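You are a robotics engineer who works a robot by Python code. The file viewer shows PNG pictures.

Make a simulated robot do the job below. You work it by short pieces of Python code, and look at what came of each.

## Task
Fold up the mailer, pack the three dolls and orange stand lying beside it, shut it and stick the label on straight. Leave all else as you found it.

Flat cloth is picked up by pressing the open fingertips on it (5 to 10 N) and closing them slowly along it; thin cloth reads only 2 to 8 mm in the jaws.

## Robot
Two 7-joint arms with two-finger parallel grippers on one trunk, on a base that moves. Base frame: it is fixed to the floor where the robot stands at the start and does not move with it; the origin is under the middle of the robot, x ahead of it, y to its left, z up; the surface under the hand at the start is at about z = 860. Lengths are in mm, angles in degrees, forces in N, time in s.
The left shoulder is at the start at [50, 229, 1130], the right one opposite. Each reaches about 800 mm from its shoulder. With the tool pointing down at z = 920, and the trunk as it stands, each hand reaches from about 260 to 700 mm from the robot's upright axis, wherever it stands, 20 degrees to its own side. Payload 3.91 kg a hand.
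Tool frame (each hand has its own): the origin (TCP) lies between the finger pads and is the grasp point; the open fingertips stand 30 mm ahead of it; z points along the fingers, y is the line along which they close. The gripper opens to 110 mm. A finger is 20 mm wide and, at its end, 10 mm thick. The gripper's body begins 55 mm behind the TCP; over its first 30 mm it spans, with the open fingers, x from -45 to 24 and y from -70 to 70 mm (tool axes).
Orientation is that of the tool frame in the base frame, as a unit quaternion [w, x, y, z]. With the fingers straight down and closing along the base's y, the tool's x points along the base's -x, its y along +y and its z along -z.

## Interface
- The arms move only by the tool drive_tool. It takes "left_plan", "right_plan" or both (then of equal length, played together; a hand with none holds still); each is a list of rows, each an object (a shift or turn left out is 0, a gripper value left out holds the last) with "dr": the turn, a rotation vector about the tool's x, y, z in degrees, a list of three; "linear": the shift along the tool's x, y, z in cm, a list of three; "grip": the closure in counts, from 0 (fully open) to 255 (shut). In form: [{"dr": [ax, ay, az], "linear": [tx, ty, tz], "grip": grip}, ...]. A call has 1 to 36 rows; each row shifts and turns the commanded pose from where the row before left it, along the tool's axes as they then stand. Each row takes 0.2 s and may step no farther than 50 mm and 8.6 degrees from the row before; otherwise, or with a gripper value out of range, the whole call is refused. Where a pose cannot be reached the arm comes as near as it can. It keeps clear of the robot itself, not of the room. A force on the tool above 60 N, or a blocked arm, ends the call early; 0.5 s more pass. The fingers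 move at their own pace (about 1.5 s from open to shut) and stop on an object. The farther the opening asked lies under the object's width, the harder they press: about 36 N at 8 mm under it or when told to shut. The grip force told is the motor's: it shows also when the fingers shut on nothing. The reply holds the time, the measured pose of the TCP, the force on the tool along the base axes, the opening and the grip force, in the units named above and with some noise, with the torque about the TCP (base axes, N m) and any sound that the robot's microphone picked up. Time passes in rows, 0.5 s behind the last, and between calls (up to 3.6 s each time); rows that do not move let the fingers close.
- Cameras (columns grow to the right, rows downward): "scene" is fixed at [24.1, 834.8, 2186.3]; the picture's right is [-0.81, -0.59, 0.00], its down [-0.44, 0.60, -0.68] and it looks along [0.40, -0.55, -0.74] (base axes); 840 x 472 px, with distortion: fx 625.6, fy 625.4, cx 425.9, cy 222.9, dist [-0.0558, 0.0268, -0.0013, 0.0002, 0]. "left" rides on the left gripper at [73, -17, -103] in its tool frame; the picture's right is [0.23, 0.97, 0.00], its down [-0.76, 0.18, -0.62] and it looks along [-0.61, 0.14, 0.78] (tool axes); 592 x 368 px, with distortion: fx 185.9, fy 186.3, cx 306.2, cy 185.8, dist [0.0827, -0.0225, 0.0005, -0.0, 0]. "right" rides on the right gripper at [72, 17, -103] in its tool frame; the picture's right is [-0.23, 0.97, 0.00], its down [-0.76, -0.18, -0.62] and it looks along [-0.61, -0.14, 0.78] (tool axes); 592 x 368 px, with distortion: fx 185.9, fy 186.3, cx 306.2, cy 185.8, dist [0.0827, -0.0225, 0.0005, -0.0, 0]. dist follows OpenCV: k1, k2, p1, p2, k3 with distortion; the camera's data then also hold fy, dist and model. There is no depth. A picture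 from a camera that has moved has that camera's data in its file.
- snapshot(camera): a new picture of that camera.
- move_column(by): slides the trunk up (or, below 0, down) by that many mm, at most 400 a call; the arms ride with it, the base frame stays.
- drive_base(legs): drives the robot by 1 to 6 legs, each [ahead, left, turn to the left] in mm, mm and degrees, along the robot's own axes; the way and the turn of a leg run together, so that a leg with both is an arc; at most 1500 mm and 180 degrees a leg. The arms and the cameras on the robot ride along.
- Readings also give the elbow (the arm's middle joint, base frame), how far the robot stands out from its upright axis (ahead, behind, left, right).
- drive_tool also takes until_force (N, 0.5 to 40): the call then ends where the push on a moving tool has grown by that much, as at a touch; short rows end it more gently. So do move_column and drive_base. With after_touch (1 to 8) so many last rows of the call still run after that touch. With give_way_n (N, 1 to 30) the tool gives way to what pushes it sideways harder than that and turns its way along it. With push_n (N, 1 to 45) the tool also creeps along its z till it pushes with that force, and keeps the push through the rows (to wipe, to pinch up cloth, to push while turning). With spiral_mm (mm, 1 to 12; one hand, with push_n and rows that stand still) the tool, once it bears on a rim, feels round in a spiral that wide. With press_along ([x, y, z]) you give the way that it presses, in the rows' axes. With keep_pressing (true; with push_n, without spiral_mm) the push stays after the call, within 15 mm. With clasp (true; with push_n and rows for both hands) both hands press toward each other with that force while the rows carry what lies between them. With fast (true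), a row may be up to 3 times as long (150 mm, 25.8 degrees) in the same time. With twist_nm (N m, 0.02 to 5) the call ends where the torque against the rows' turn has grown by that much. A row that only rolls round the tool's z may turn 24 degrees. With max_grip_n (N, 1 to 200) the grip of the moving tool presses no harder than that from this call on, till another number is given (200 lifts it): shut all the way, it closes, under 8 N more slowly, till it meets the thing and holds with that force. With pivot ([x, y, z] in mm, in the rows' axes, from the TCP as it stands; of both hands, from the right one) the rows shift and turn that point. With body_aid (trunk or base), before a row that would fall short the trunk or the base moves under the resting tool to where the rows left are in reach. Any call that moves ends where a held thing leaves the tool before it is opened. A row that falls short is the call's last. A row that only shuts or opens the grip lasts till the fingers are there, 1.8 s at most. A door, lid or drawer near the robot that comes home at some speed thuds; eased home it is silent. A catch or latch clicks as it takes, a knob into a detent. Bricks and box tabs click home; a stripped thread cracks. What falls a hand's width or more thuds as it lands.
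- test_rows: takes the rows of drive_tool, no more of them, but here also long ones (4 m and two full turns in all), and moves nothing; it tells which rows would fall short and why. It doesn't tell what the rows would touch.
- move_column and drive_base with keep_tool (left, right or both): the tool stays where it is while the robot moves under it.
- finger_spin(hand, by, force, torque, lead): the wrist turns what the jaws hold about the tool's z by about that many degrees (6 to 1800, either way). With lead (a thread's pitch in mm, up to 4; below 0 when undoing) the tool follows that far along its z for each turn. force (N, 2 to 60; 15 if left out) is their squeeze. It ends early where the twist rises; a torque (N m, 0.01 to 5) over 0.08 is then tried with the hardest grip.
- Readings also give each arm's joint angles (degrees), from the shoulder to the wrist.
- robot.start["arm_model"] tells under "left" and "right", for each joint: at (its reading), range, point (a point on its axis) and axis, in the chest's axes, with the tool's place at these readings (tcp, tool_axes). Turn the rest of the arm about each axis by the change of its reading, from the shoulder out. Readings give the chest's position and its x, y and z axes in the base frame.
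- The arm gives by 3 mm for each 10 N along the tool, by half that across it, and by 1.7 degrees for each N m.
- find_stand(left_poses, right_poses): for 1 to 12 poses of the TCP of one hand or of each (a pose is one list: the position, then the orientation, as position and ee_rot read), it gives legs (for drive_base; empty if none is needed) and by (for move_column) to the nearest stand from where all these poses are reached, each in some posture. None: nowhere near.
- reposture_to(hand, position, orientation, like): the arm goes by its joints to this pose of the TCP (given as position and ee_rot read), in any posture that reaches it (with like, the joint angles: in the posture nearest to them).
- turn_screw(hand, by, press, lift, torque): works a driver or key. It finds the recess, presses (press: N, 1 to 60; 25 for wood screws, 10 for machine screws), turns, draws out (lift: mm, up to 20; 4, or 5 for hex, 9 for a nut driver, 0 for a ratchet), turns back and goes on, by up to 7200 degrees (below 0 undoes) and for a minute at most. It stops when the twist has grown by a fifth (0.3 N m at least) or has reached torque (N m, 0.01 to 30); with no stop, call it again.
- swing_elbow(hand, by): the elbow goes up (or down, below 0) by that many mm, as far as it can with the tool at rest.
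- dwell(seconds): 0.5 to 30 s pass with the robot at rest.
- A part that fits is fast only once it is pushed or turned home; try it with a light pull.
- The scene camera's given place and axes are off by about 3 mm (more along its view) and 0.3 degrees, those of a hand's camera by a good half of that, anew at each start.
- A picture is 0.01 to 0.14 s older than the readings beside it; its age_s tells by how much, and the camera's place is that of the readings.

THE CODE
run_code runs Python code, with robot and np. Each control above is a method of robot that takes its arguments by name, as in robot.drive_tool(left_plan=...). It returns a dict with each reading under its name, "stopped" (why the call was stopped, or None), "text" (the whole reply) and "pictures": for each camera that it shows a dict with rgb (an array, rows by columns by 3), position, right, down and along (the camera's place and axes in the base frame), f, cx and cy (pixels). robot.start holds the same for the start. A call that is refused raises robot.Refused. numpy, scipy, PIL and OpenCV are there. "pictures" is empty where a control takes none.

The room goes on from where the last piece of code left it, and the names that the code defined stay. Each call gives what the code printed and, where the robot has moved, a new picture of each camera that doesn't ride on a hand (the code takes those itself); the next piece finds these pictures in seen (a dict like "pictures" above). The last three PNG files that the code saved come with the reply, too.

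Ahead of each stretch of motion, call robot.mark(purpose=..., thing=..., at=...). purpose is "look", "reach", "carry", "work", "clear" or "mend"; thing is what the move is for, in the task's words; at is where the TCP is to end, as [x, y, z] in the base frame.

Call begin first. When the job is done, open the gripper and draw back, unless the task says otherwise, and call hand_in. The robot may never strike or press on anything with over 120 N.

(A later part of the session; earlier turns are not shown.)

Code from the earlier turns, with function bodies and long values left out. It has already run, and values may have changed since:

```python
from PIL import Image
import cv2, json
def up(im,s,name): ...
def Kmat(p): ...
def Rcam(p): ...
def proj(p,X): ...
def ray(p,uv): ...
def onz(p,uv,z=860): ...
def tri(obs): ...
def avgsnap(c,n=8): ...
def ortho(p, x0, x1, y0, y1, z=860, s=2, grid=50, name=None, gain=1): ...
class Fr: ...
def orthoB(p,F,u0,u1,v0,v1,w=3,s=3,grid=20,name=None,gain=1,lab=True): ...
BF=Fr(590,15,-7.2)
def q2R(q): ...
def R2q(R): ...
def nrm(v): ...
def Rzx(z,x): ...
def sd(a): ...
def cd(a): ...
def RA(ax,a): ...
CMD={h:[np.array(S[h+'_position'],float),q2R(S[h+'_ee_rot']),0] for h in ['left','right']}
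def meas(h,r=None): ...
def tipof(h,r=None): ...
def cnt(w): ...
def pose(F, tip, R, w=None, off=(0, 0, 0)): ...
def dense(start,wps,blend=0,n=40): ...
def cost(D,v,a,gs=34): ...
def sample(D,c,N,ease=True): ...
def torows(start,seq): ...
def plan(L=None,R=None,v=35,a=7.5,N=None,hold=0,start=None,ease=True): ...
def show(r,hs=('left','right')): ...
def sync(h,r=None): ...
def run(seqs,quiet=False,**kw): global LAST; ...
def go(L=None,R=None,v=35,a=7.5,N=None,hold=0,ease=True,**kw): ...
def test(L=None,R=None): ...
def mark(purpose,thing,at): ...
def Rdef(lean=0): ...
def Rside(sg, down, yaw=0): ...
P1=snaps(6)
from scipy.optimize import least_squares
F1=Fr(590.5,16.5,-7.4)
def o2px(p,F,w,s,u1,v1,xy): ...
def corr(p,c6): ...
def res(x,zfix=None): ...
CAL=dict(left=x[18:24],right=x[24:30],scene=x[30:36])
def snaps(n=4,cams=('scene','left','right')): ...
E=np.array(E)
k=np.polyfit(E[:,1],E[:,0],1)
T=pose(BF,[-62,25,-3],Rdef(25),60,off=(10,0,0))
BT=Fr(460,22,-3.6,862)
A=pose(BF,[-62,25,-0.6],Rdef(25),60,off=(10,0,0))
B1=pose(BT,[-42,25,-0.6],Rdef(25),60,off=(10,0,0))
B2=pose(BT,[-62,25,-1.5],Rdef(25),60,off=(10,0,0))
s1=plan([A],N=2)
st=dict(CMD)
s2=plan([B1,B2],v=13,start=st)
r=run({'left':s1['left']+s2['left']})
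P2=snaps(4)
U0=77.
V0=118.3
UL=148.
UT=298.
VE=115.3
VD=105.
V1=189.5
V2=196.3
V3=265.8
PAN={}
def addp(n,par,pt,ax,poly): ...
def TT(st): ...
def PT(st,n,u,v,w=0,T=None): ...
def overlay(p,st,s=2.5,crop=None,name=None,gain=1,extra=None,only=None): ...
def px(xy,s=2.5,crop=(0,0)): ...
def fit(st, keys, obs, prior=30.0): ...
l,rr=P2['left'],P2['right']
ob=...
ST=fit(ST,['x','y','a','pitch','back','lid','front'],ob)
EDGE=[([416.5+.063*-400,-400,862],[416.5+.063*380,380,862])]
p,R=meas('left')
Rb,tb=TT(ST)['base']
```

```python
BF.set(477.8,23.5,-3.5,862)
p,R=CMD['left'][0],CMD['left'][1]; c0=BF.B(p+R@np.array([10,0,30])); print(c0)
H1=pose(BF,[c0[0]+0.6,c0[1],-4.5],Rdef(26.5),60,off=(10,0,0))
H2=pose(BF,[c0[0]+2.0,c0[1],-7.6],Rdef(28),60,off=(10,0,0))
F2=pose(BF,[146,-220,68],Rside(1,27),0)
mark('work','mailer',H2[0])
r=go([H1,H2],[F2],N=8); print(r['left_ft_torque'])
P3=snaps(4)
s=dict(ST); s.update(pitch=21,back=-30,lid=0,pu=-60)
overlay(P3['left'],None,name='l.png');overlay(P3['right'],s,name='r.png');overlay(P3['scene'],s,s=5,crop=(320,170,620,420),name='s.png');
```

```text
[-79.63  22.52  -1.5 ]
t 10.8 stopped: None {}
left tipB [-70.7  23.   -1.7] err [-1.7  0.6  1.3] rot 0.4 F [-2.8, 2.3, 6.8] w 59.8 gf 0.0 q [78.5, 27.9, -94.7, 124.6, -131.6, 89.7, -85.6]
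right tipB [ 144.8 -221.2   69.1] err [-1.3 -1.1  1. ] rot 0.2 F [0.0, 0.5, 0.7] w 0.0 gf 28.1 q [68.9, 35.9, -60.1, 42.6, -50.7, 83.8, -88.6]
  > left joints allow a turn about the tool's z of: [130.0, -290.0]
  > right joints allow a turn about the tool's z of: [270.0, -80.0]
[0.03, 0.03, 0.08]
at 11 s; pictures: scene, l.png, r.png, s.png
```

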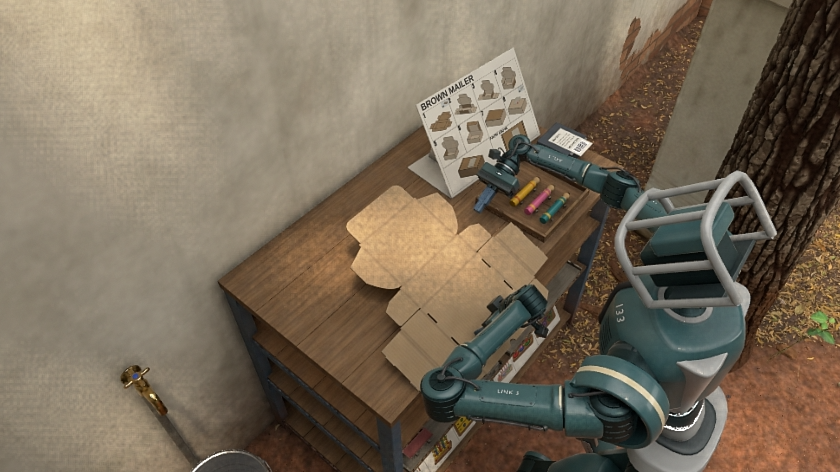

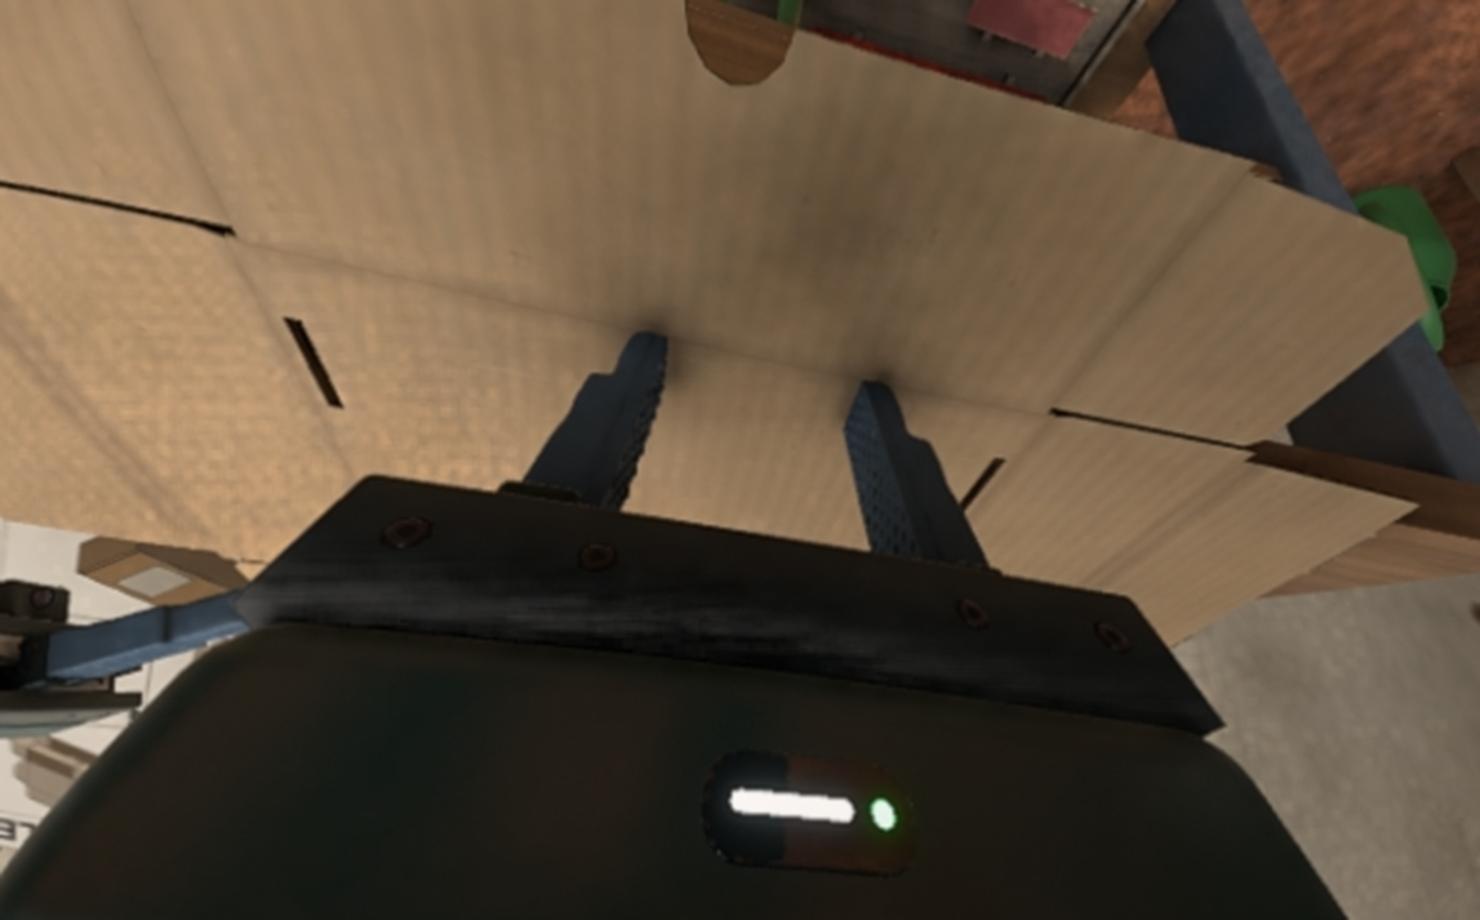

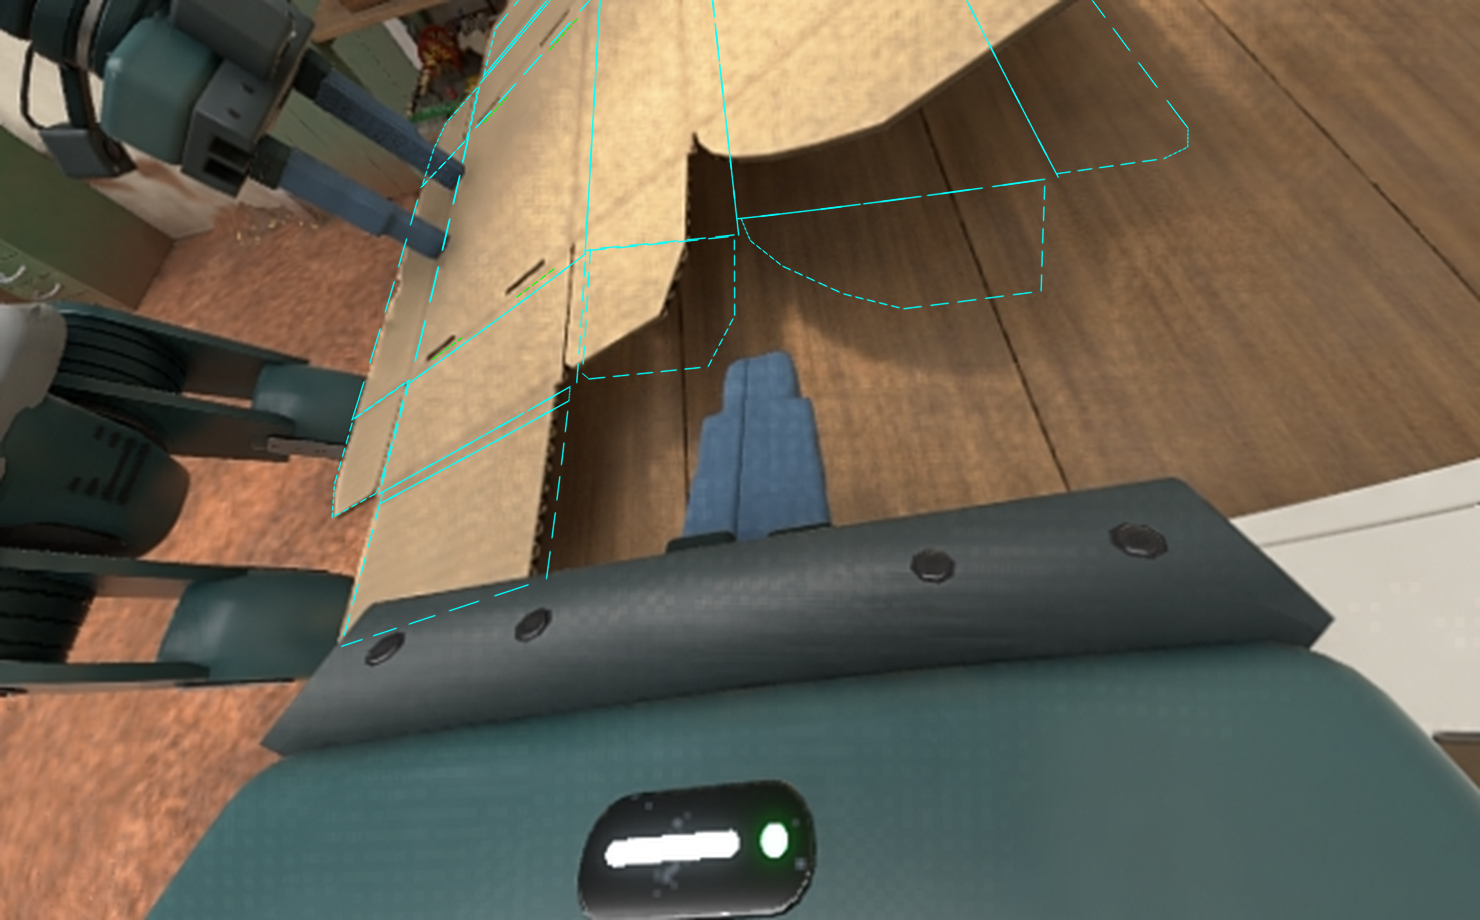

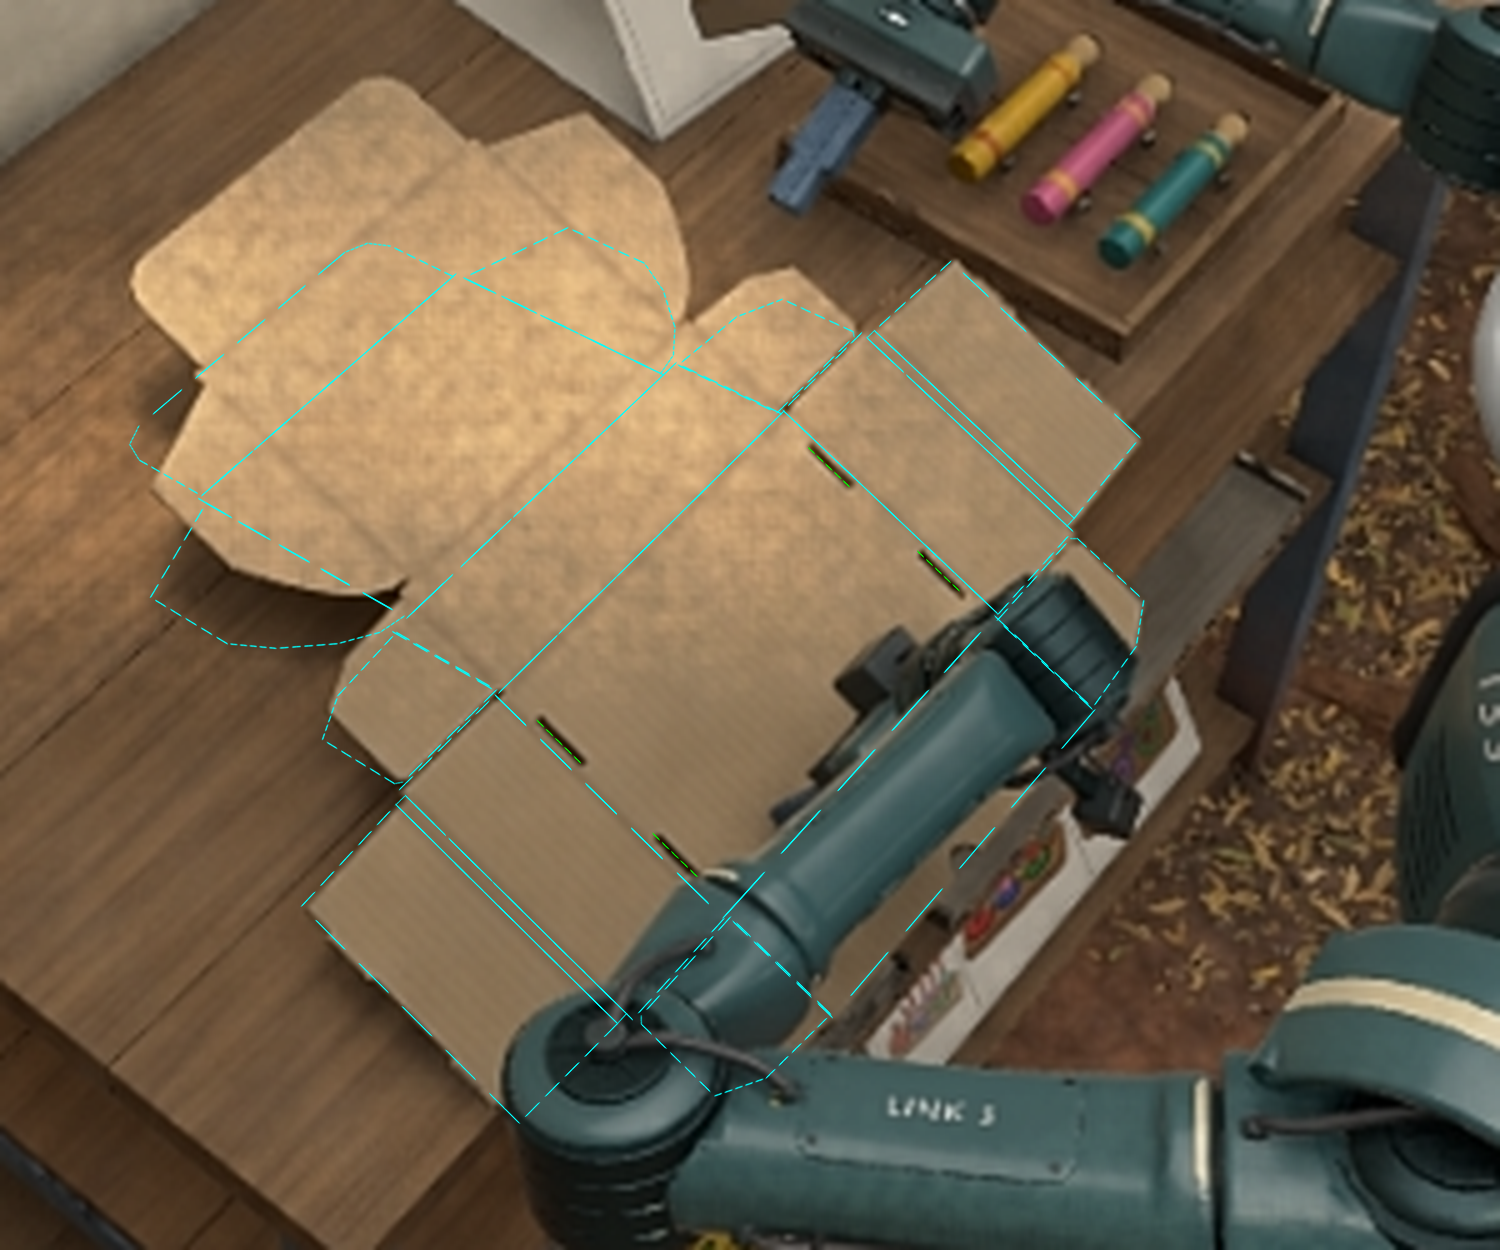

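```python
l,rr,sc=P3['left'],P3['right'],P3['scene']; cs=(320,170)
ob=[(l,'base',-56.3,-112.2,px((292,318))),(l,'base',-24.6,-112.2,px((336,407))),(l,'base',-56.3,112.2,px((999,460))),(l,'base',-78.4,115.9,px((1053,412))),(l,'base',-78.4,-115.9,px((234,232))),(l,'front',-147.5,116,px((1256,165))),
(rr,'base',-56.3,-112.2,px((428,359))),(rr,'base',-24.6,-112.2,px((454,337))),(rr,'base',24.6,-112.2,px((507,292))),(rr,'base',56.3,-112.2,px((544,261))),(rr,'dustR',213,-170,px((886,123))),(rr,'dustR',269,-170,px((1068,2))),(rr,'lid',149,-VD,px((695,133))),(rr,'ebR',129.8,-188,px((662,315))),
(sc,'dustR',269,-170,px((585,113),5,cs)),(sc,'dustL',269,170,px((153,489),5,cs)),(sc,'lid',UT,VD,px((197,375),5,cs)),(sc,'lid',UT,-VD,px((474,140),5,cs)),(sc,'ebL',129.8,188,px((330,708),5,cs)),(sc,'ebR',129.8,-188,px((794,268),5,cs)),(sc,'inL',70.8,V3,px((305,905),5,cs)),(sc,'inR',70.8,-V3,px((954,261),5,cs))]
ST.update(pu=-60,pitch=22,back=-5,lid=0)
ST=fit(ST,['x','y','a','pitch','back','lid','front'],ob)
for n,u,v in [('back',UL,-105),('ebR',129.8,-188),('ebR',80,-188),('dustR',213,-170),('inR',70.8,-V3)]: print(n,BF.B(PT(ST,n,u,v)))
```

```text
{'x': 477.1, 'y': 25.6, 'a': -4.1, 'pitch': 23.0, 'back': -3.4, 'lid': -2.5, 'front': 0.2} res [-0.1 -2.5 -0.1 -1.9  0.7 -1.2 -1.1 -0.7  0.  -2.8 -0.   0.1 -0.1 -0.7  1.  -1.4  0.1 -0.3  0.4 -0.8 -0.   8.2 23.3 -0.6  0.3 -1.1 -0.5  0.2  0.2  1.3 -1.5
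  0.5 -0.1  0.2 -0.9  1.9 -1.5  0.1  0.1  0.1 -1.3 -0.4  0.7  0.2]
back [ 130.52 -104.29   78.83]
ebR [ 112.52 -187.11   72.72]
ebR [  65.6  -186.63   56.03]
dustR [ 191.98 -169.93   97.94]
inR [  56.27 -264.33   52.6 ]
at 11 s; pictures: none, as the robot has not moved
```

```python
Fa=pose(BF,[150,-185,48],Rside(1,24),0)
Fb=pose(BF,[152,-121,26],Rside(1,22),0)
mark('reach','mailer back wall',Fb[0])
r=go(None,[Fa,Fb],v=22)
P4=snaps(3)
overlay(P4['right'],ST,name='r.png');overlay(P4['scene'],ST,s=5,crop=(320,140,620,420),name='s.png');
```

```text
t 12.8 stopped: None {}
left tipB [-70.7  22.9  -1.5] err [-1.7  0.5  1.5] rot 0.4 F [-3.6, 1.9, 6.7] w 59.8 gf 0.1 q [78.5, 27.9, -94.6, 124.6, -131.5, 89.7, -85.6]
right tipB [ 152.7 -121.7   26.2] err [ 0.7 -0.8  0.2] rot 0.2 F [-0.7, -0.1, 0.6] w 0.0 gf 28.6 q [64.4, 24.8, -59.3, 39.0, -50.2, 75.5, -91.4]
  > right joints allow a turn about the tool's z of: [280.0, -80.0]
at 13 s; pictures: scene, r.png, s.png
```

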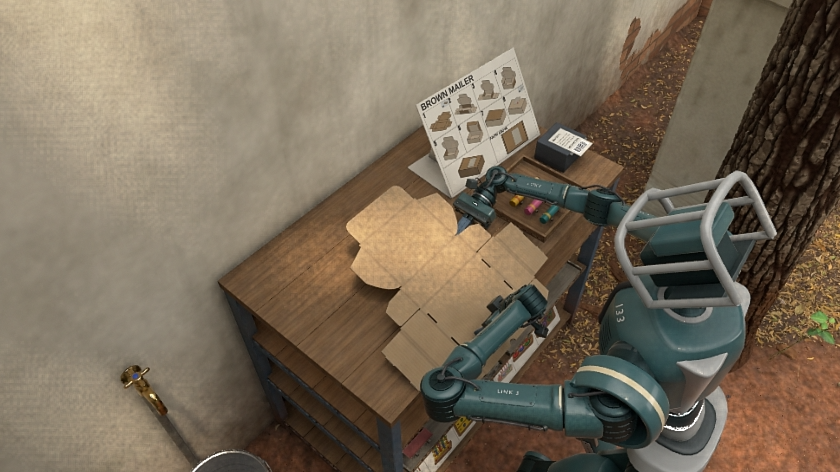

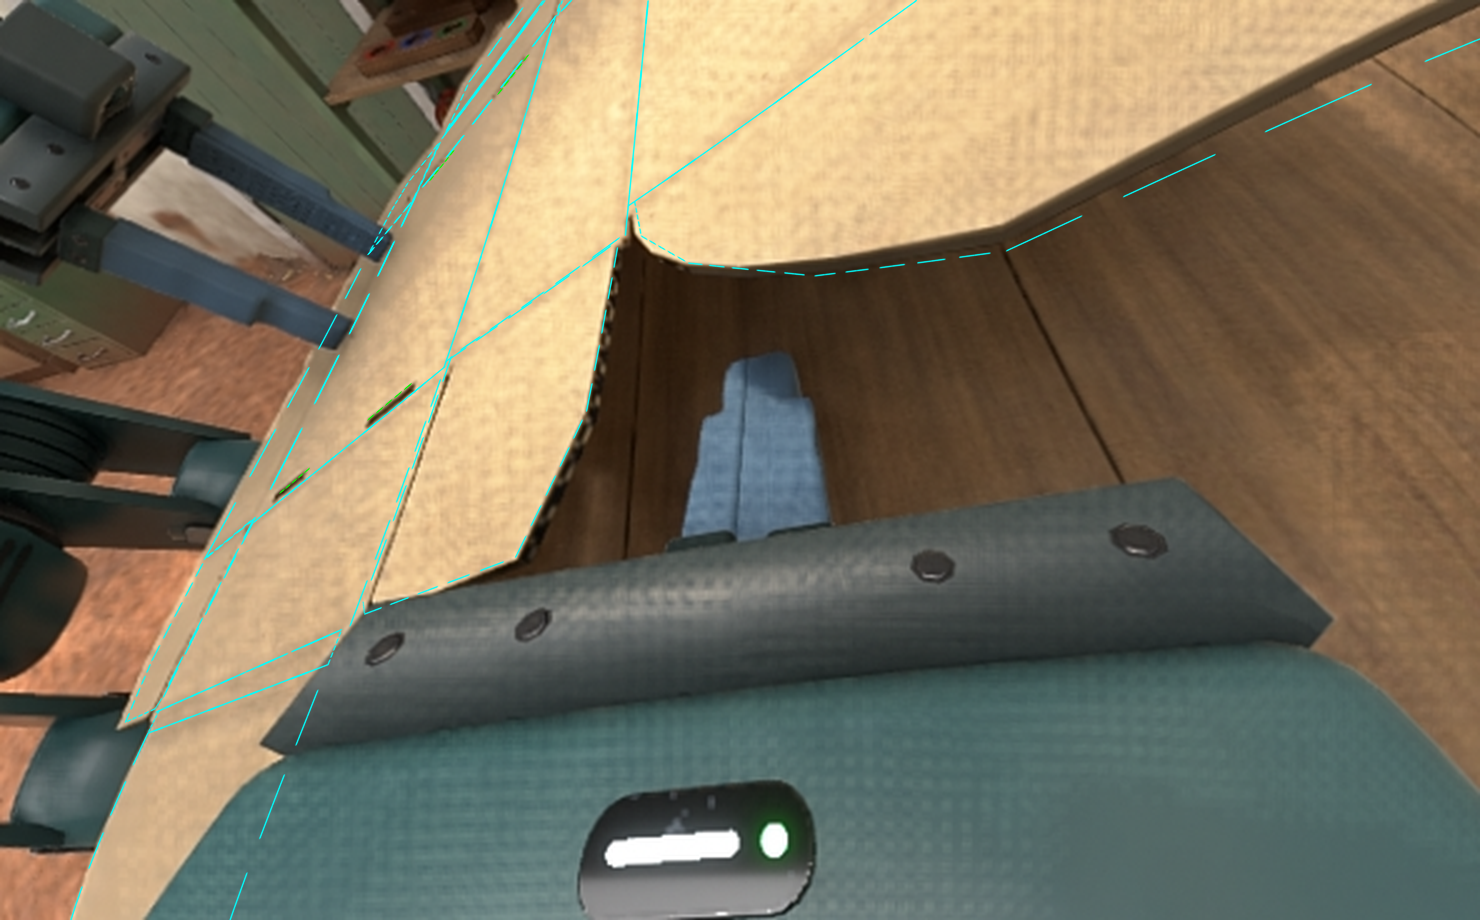

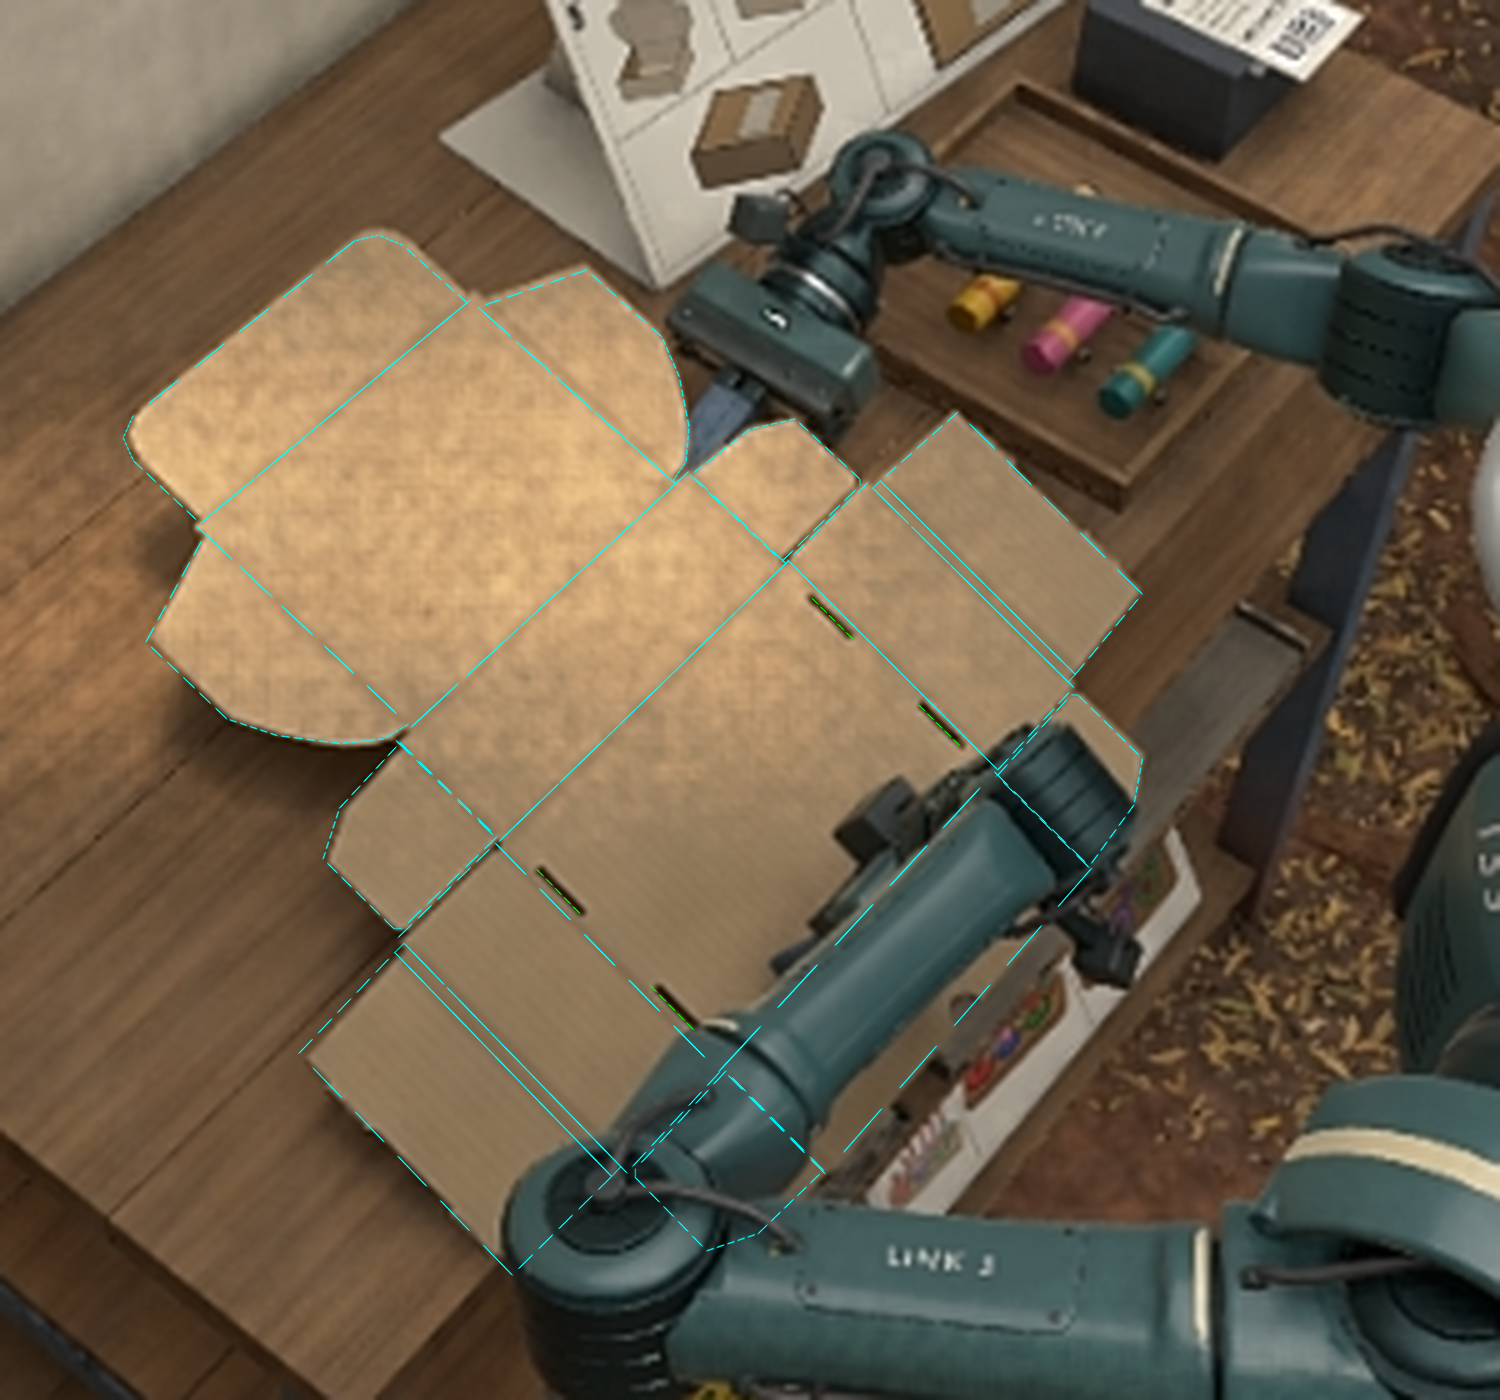

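```python
Ha=pose(BF,[-80.5,22.5,0],Rdef(28),60,off=(10,0,0))
Hb=pose(BF,[-68,21,18],Rdef(29),60,off=(10,0,0))
Hc=pose(BF,[-25,14,34],Rdef(33),60,off=(10,0,0))
Hd=pose(BF,[2,10,31],Rdef(35),60,off=(10,0,0))
Fc=pose(BF,[157,-113,24],Rside(1,22),0)
mark('reach','mailer base',Hd[0])
s1=plan([Ha],[Fc],N=5); st={h:s1[h][-1] for h in s1}
s2=plan([Hb,Hc,Hd],[Fc],v=22,start=st)
r=run({h:s1[h]+s2[h] for h in s1})
P5=snaps(3)
s=dict(ST); s.update(pitch=12,back=1,lid=-2)
overlay(P5['left'],s,name='l.png');overlay(P5['right'],s,name='r.png');overlay(P5['scene'],s,s=5,crop=(320,140,620,420),name='s.png');
```

```text
t 15.4 stopped: None {}
left tipB [ 9.8  9.5 36.2] err [-0.3 -0.5 -0.5] rot 0.3 F [-0.6, -0.1, 0.4] w 59.8 gf 0.1 q [83.0, 24.5, -92.5, 113.2, -132.7, 85.5, -92.5]
right tipB [ 157.8 -113.7   22.6] err [ 0.7 -0.8 -1.3] rot 0.2 F [1.6, 0.0, -0.8] w 0.0 gf 27.7 q [65.3, 22.3, -59.5, 35.3, -50.4, 76.0, -92.6]
  > left joints allow a turn about the tool's z of: [110.0, -300.0]
  > right joints allow a turn about the tool's z of: [270.0, -80.0]
at 15 s; pictures: scene, l.png, r.png, s.png
```

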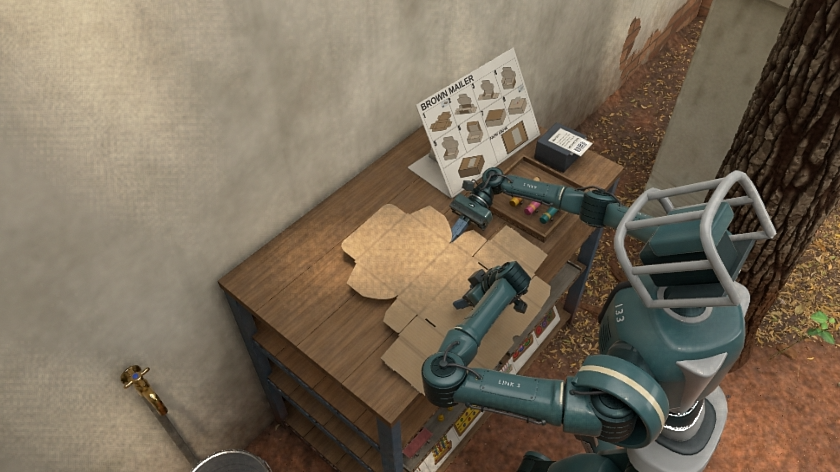

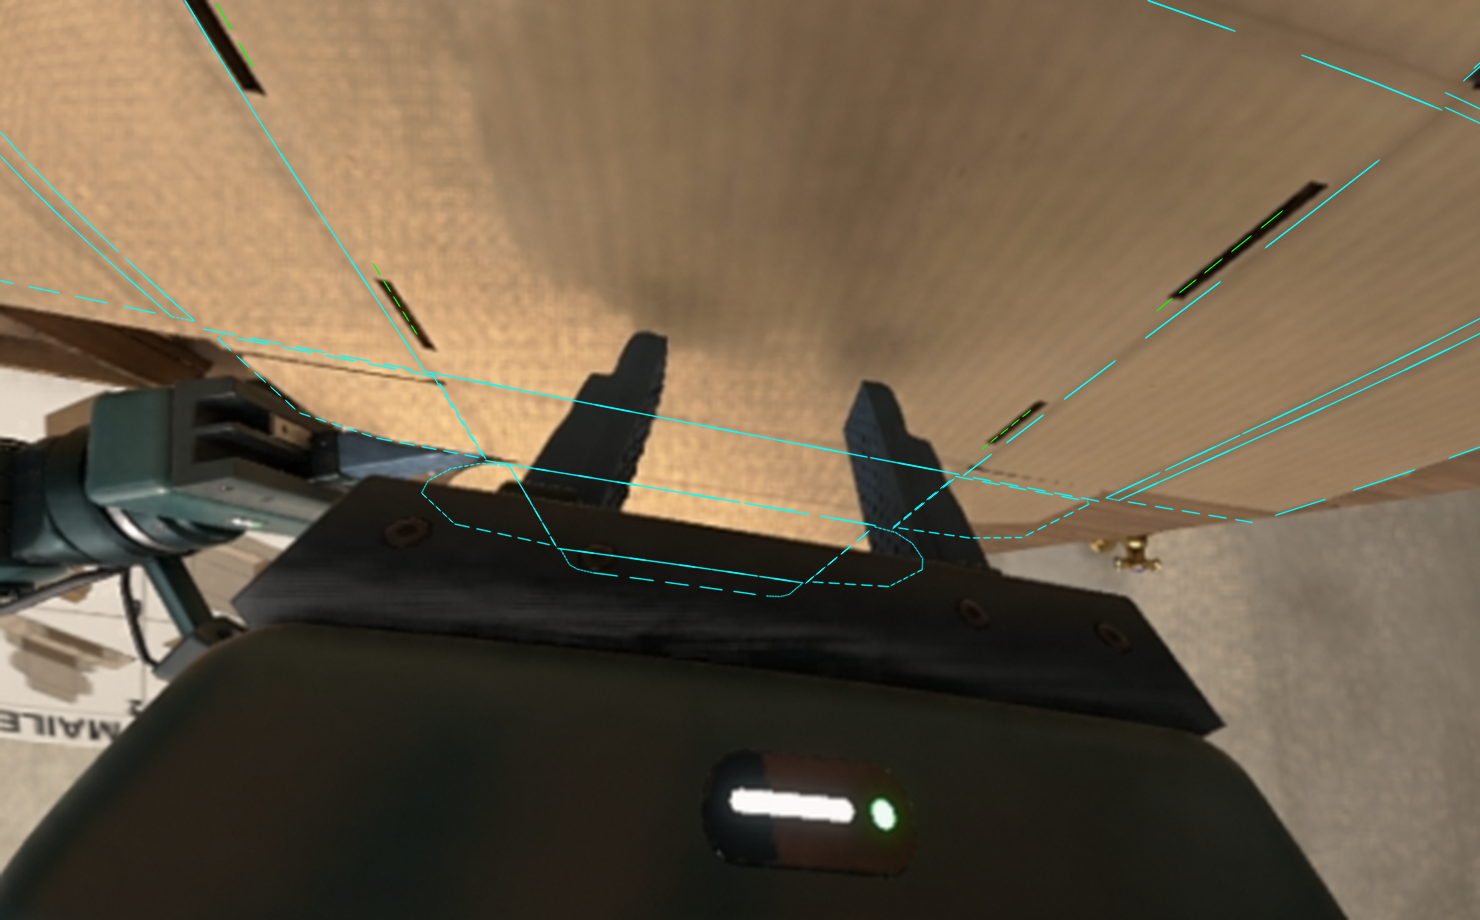

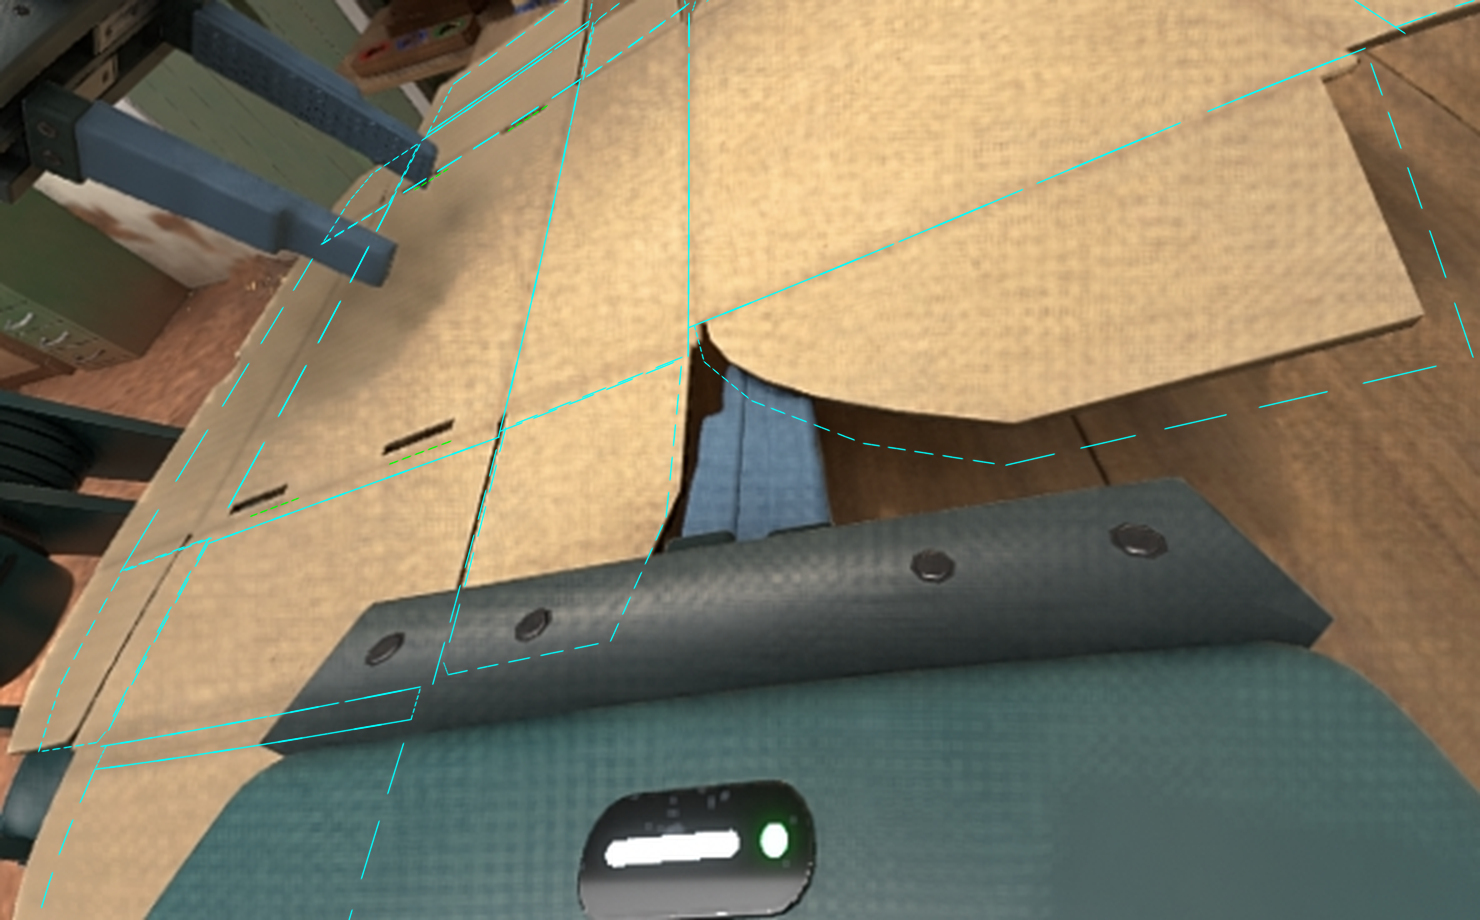

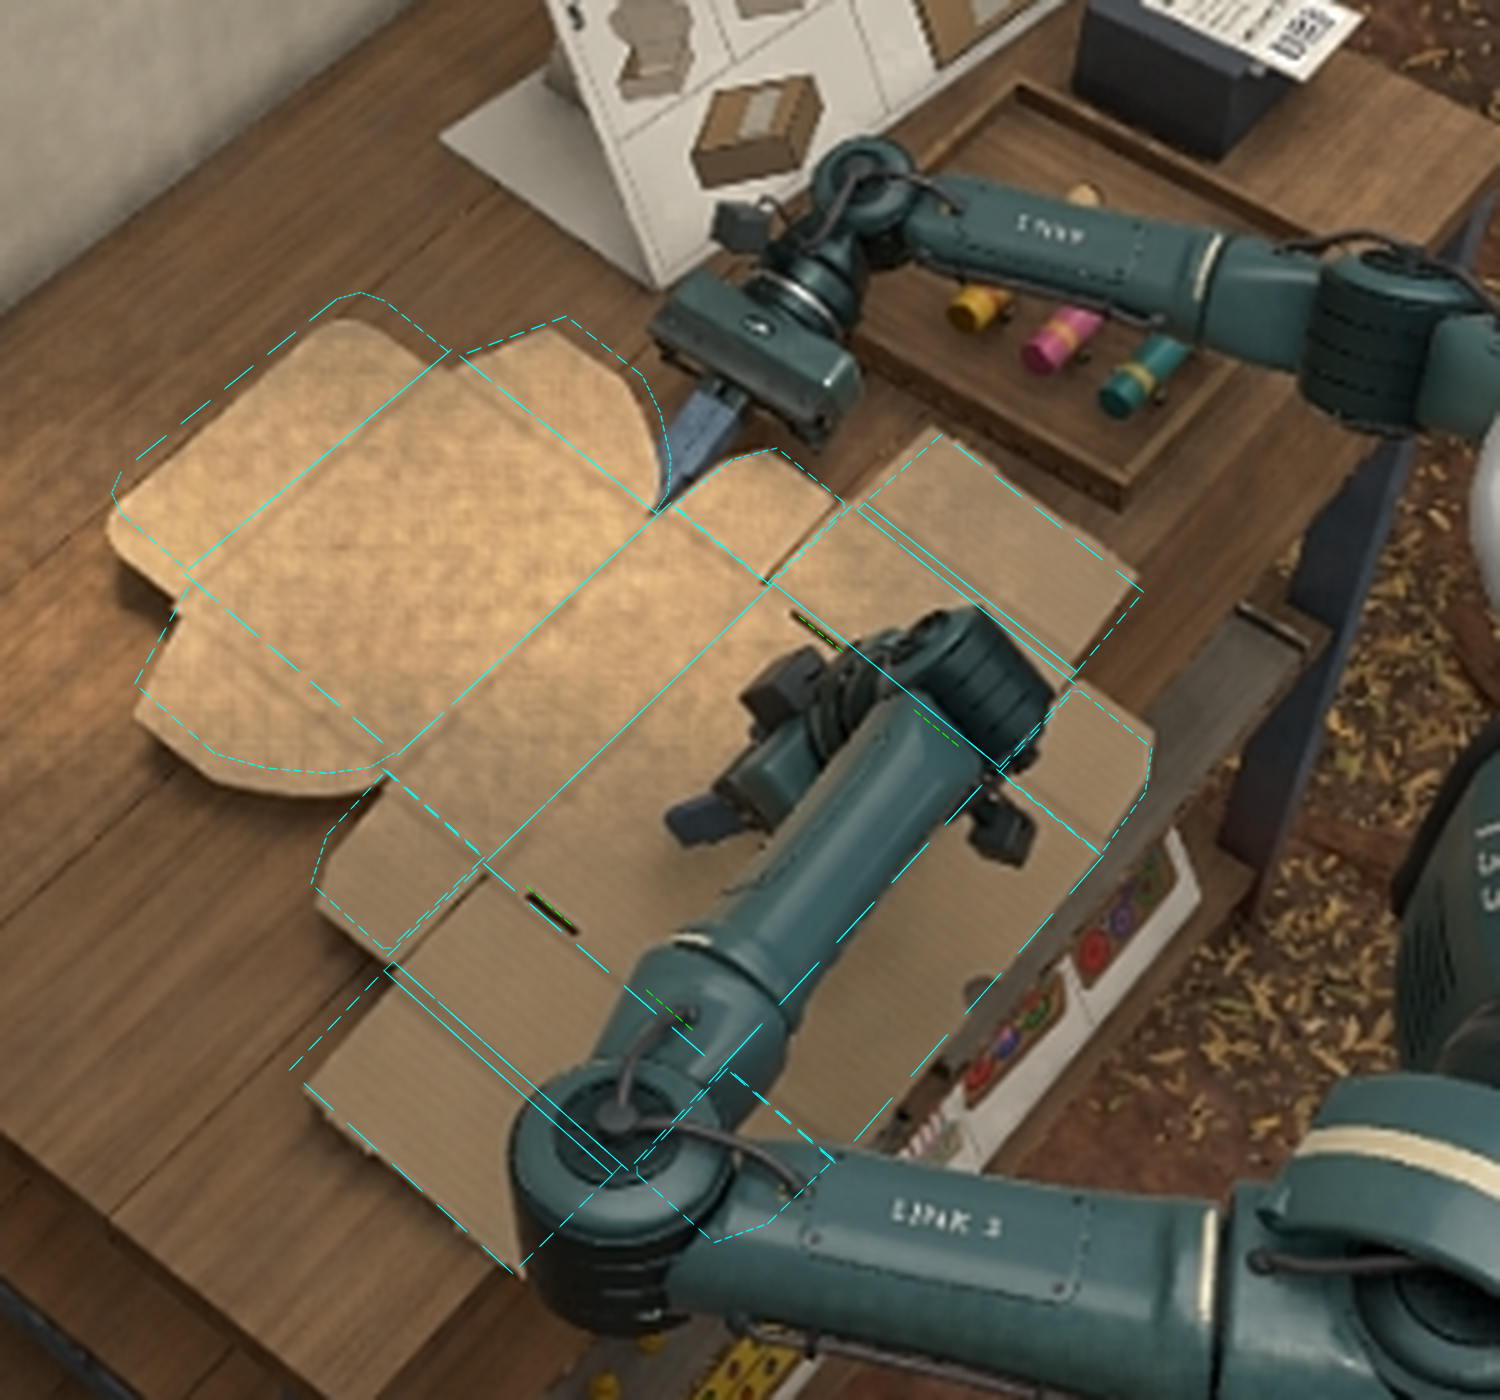

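```python
l,rr,sc=P5['left'],P5['right'],P5['scene']; cs=(320,140)
ob=[(l,'base',-24.6,-112.2,px((255,92))),(l,'base',24.6,-112.2,px((384,280))),(l,'base',56.3,-112.2,px((430,349))),(l,'base',-56.3,112.2,px((1319,184))),(l,'base',-24.6,112.2,px((1176,297))),(l,'base',24.6,112.2,px((1040,403))),(l,'base',56.3,112.2,px((990,443))),(l,'base',78.4,-115.9,px((443,383))),
(rr,'base',-56.3,-112.2,px((231,511))),(rr,'base',-24.6,-112.2,px((287,488))),(rr,'base',24.6,-112.2,px((385,451))),(rr,'base',56.3,-112.2,px((453,423))),(rr,'dustR',213,-170,px((1015,422))),(rr,'dustR',269,-170,px((1421,315))),(rr,'lid',149,-VD,px((703,323))),(rr,'base',-78.4,-115.9,px((190,535))),
(sc,'dustR',269,-170,px((549,324),5,cs)),(sc,'dustL',269,170,px((135,714),5,cs)),(sc,'lid',UT,VD,px((180,600),5,cs)),(sc,'ebL',129.8,188,px((315,905),5,cs)),(sc,'inL',70.8,V3,px((304,1090),5,cs)),(sc,'inR',70.8,-V3,px((934,428),5,cs))]
ST.update(pitch=11,back=0,lid=-2,a=-2)
ST=fit(ST,['x','y','a','z','pitch','roll','back','lid','dustR'],ob)
for n,u,v in [('back',UL,-105),('ebR',129.8,-188),('ebR',80,-188),('dustR',213,-170),('base',0,10)]: print(n,BF.B(PT(ST,n,u,v)))
```

```text
{'x': 475.4, 'y': 27.6, 'a': -2.4, 'z': 866.5, 'pitch': 10.6, 'roll': -1.6, 'back': -3.6, 'lid': 0.4, 'dustR': 5.8} res [-0.7 -0.3 -1.2 -0.2 -0.2  0.3  0.5 -0.1  0.   0.5  1.9 -0.6  0.7  0.2  0.6  0.7  0.3 -0.3  0.2  0.2 -0.1  0.   0.6  0.5 -0.9  0.2  3.   0.8  0.9 -0.7  0.3
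 -0.8 -0.2  0.6 -1.2  1.5 -1.1  1.9 -0.7  0.7 -1.5  0.5 -0.7 -0.6]
back [143.73 -98.19  41.14]
ebR [ 126.88 -181.48   41.16]
ebR [  77.46 -182.36   35.09]
dustR [ 208.27 -161.51   57.76]
base [-4.08 14.   15.23]
at 15 s; pictures: none, as the robot has not moved
```

```python
BF.set(475.4,27.6,-2.4,862)
He=pose(BF,[4,8,14],Rdef(35),60,off=(10,0,0))
Hf=pose(BF,[5,8,-3],Rdef(35),60,off=(10,0,0))
Fd=pose(BF,[155,-113,24],Rside(1,22),0)
Fe=pose(BF,[149,-109,27],Rside(1,21),0)
mark('work','mailer back wall',Hf[0])
r=go([He,Hf],[Fd,Fe],N=9,hold=2); print(r['left_ft_torque'],r['right_ft_torque'])
P6=snaps(3)
ST.update(z=863.8,pitch=0,roll=0,back=32,lid=-2,dustR=8)
overlay(P6['left'],ST,name='l.png');overlay(P6['right'],ST,name='r.png');overlay(P6['scene'],ST,s=5,crop=(320,140,620,420),name='s.png');
```

```text
t 17.7 stopped: None {}
left tipB [14.9  7.   9.2] err [ 1.5 -1.1  6.3] rot 0.5 F [-2.1, 1.8, 15.5] w 59.6 gf 0.1 q [80.2, 24.3, -95.0, 112.0, -137.4, 83.8, -90.2]
right tipB [ 149.  -111.4   24.1] err [-0.1 -2.3 -2.7] rot 0.5 F [1.1, -1.9, -5.3] w 0.0 gf 28.0 q [64.1, 23.0, -59.4, 38.7, -50.3, 74.9, -91.4]
  > left joints allow a turn about the tool's z of: [120.0, -290.0]
  > right joints allow a turn about the tool's z of: [280.0, -80.0]
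[0.01, -0.07, 0.05] [-0.08, 0.01, 0.05]
at 18 s; pictures: scene, l.png, r.png, s.png
```

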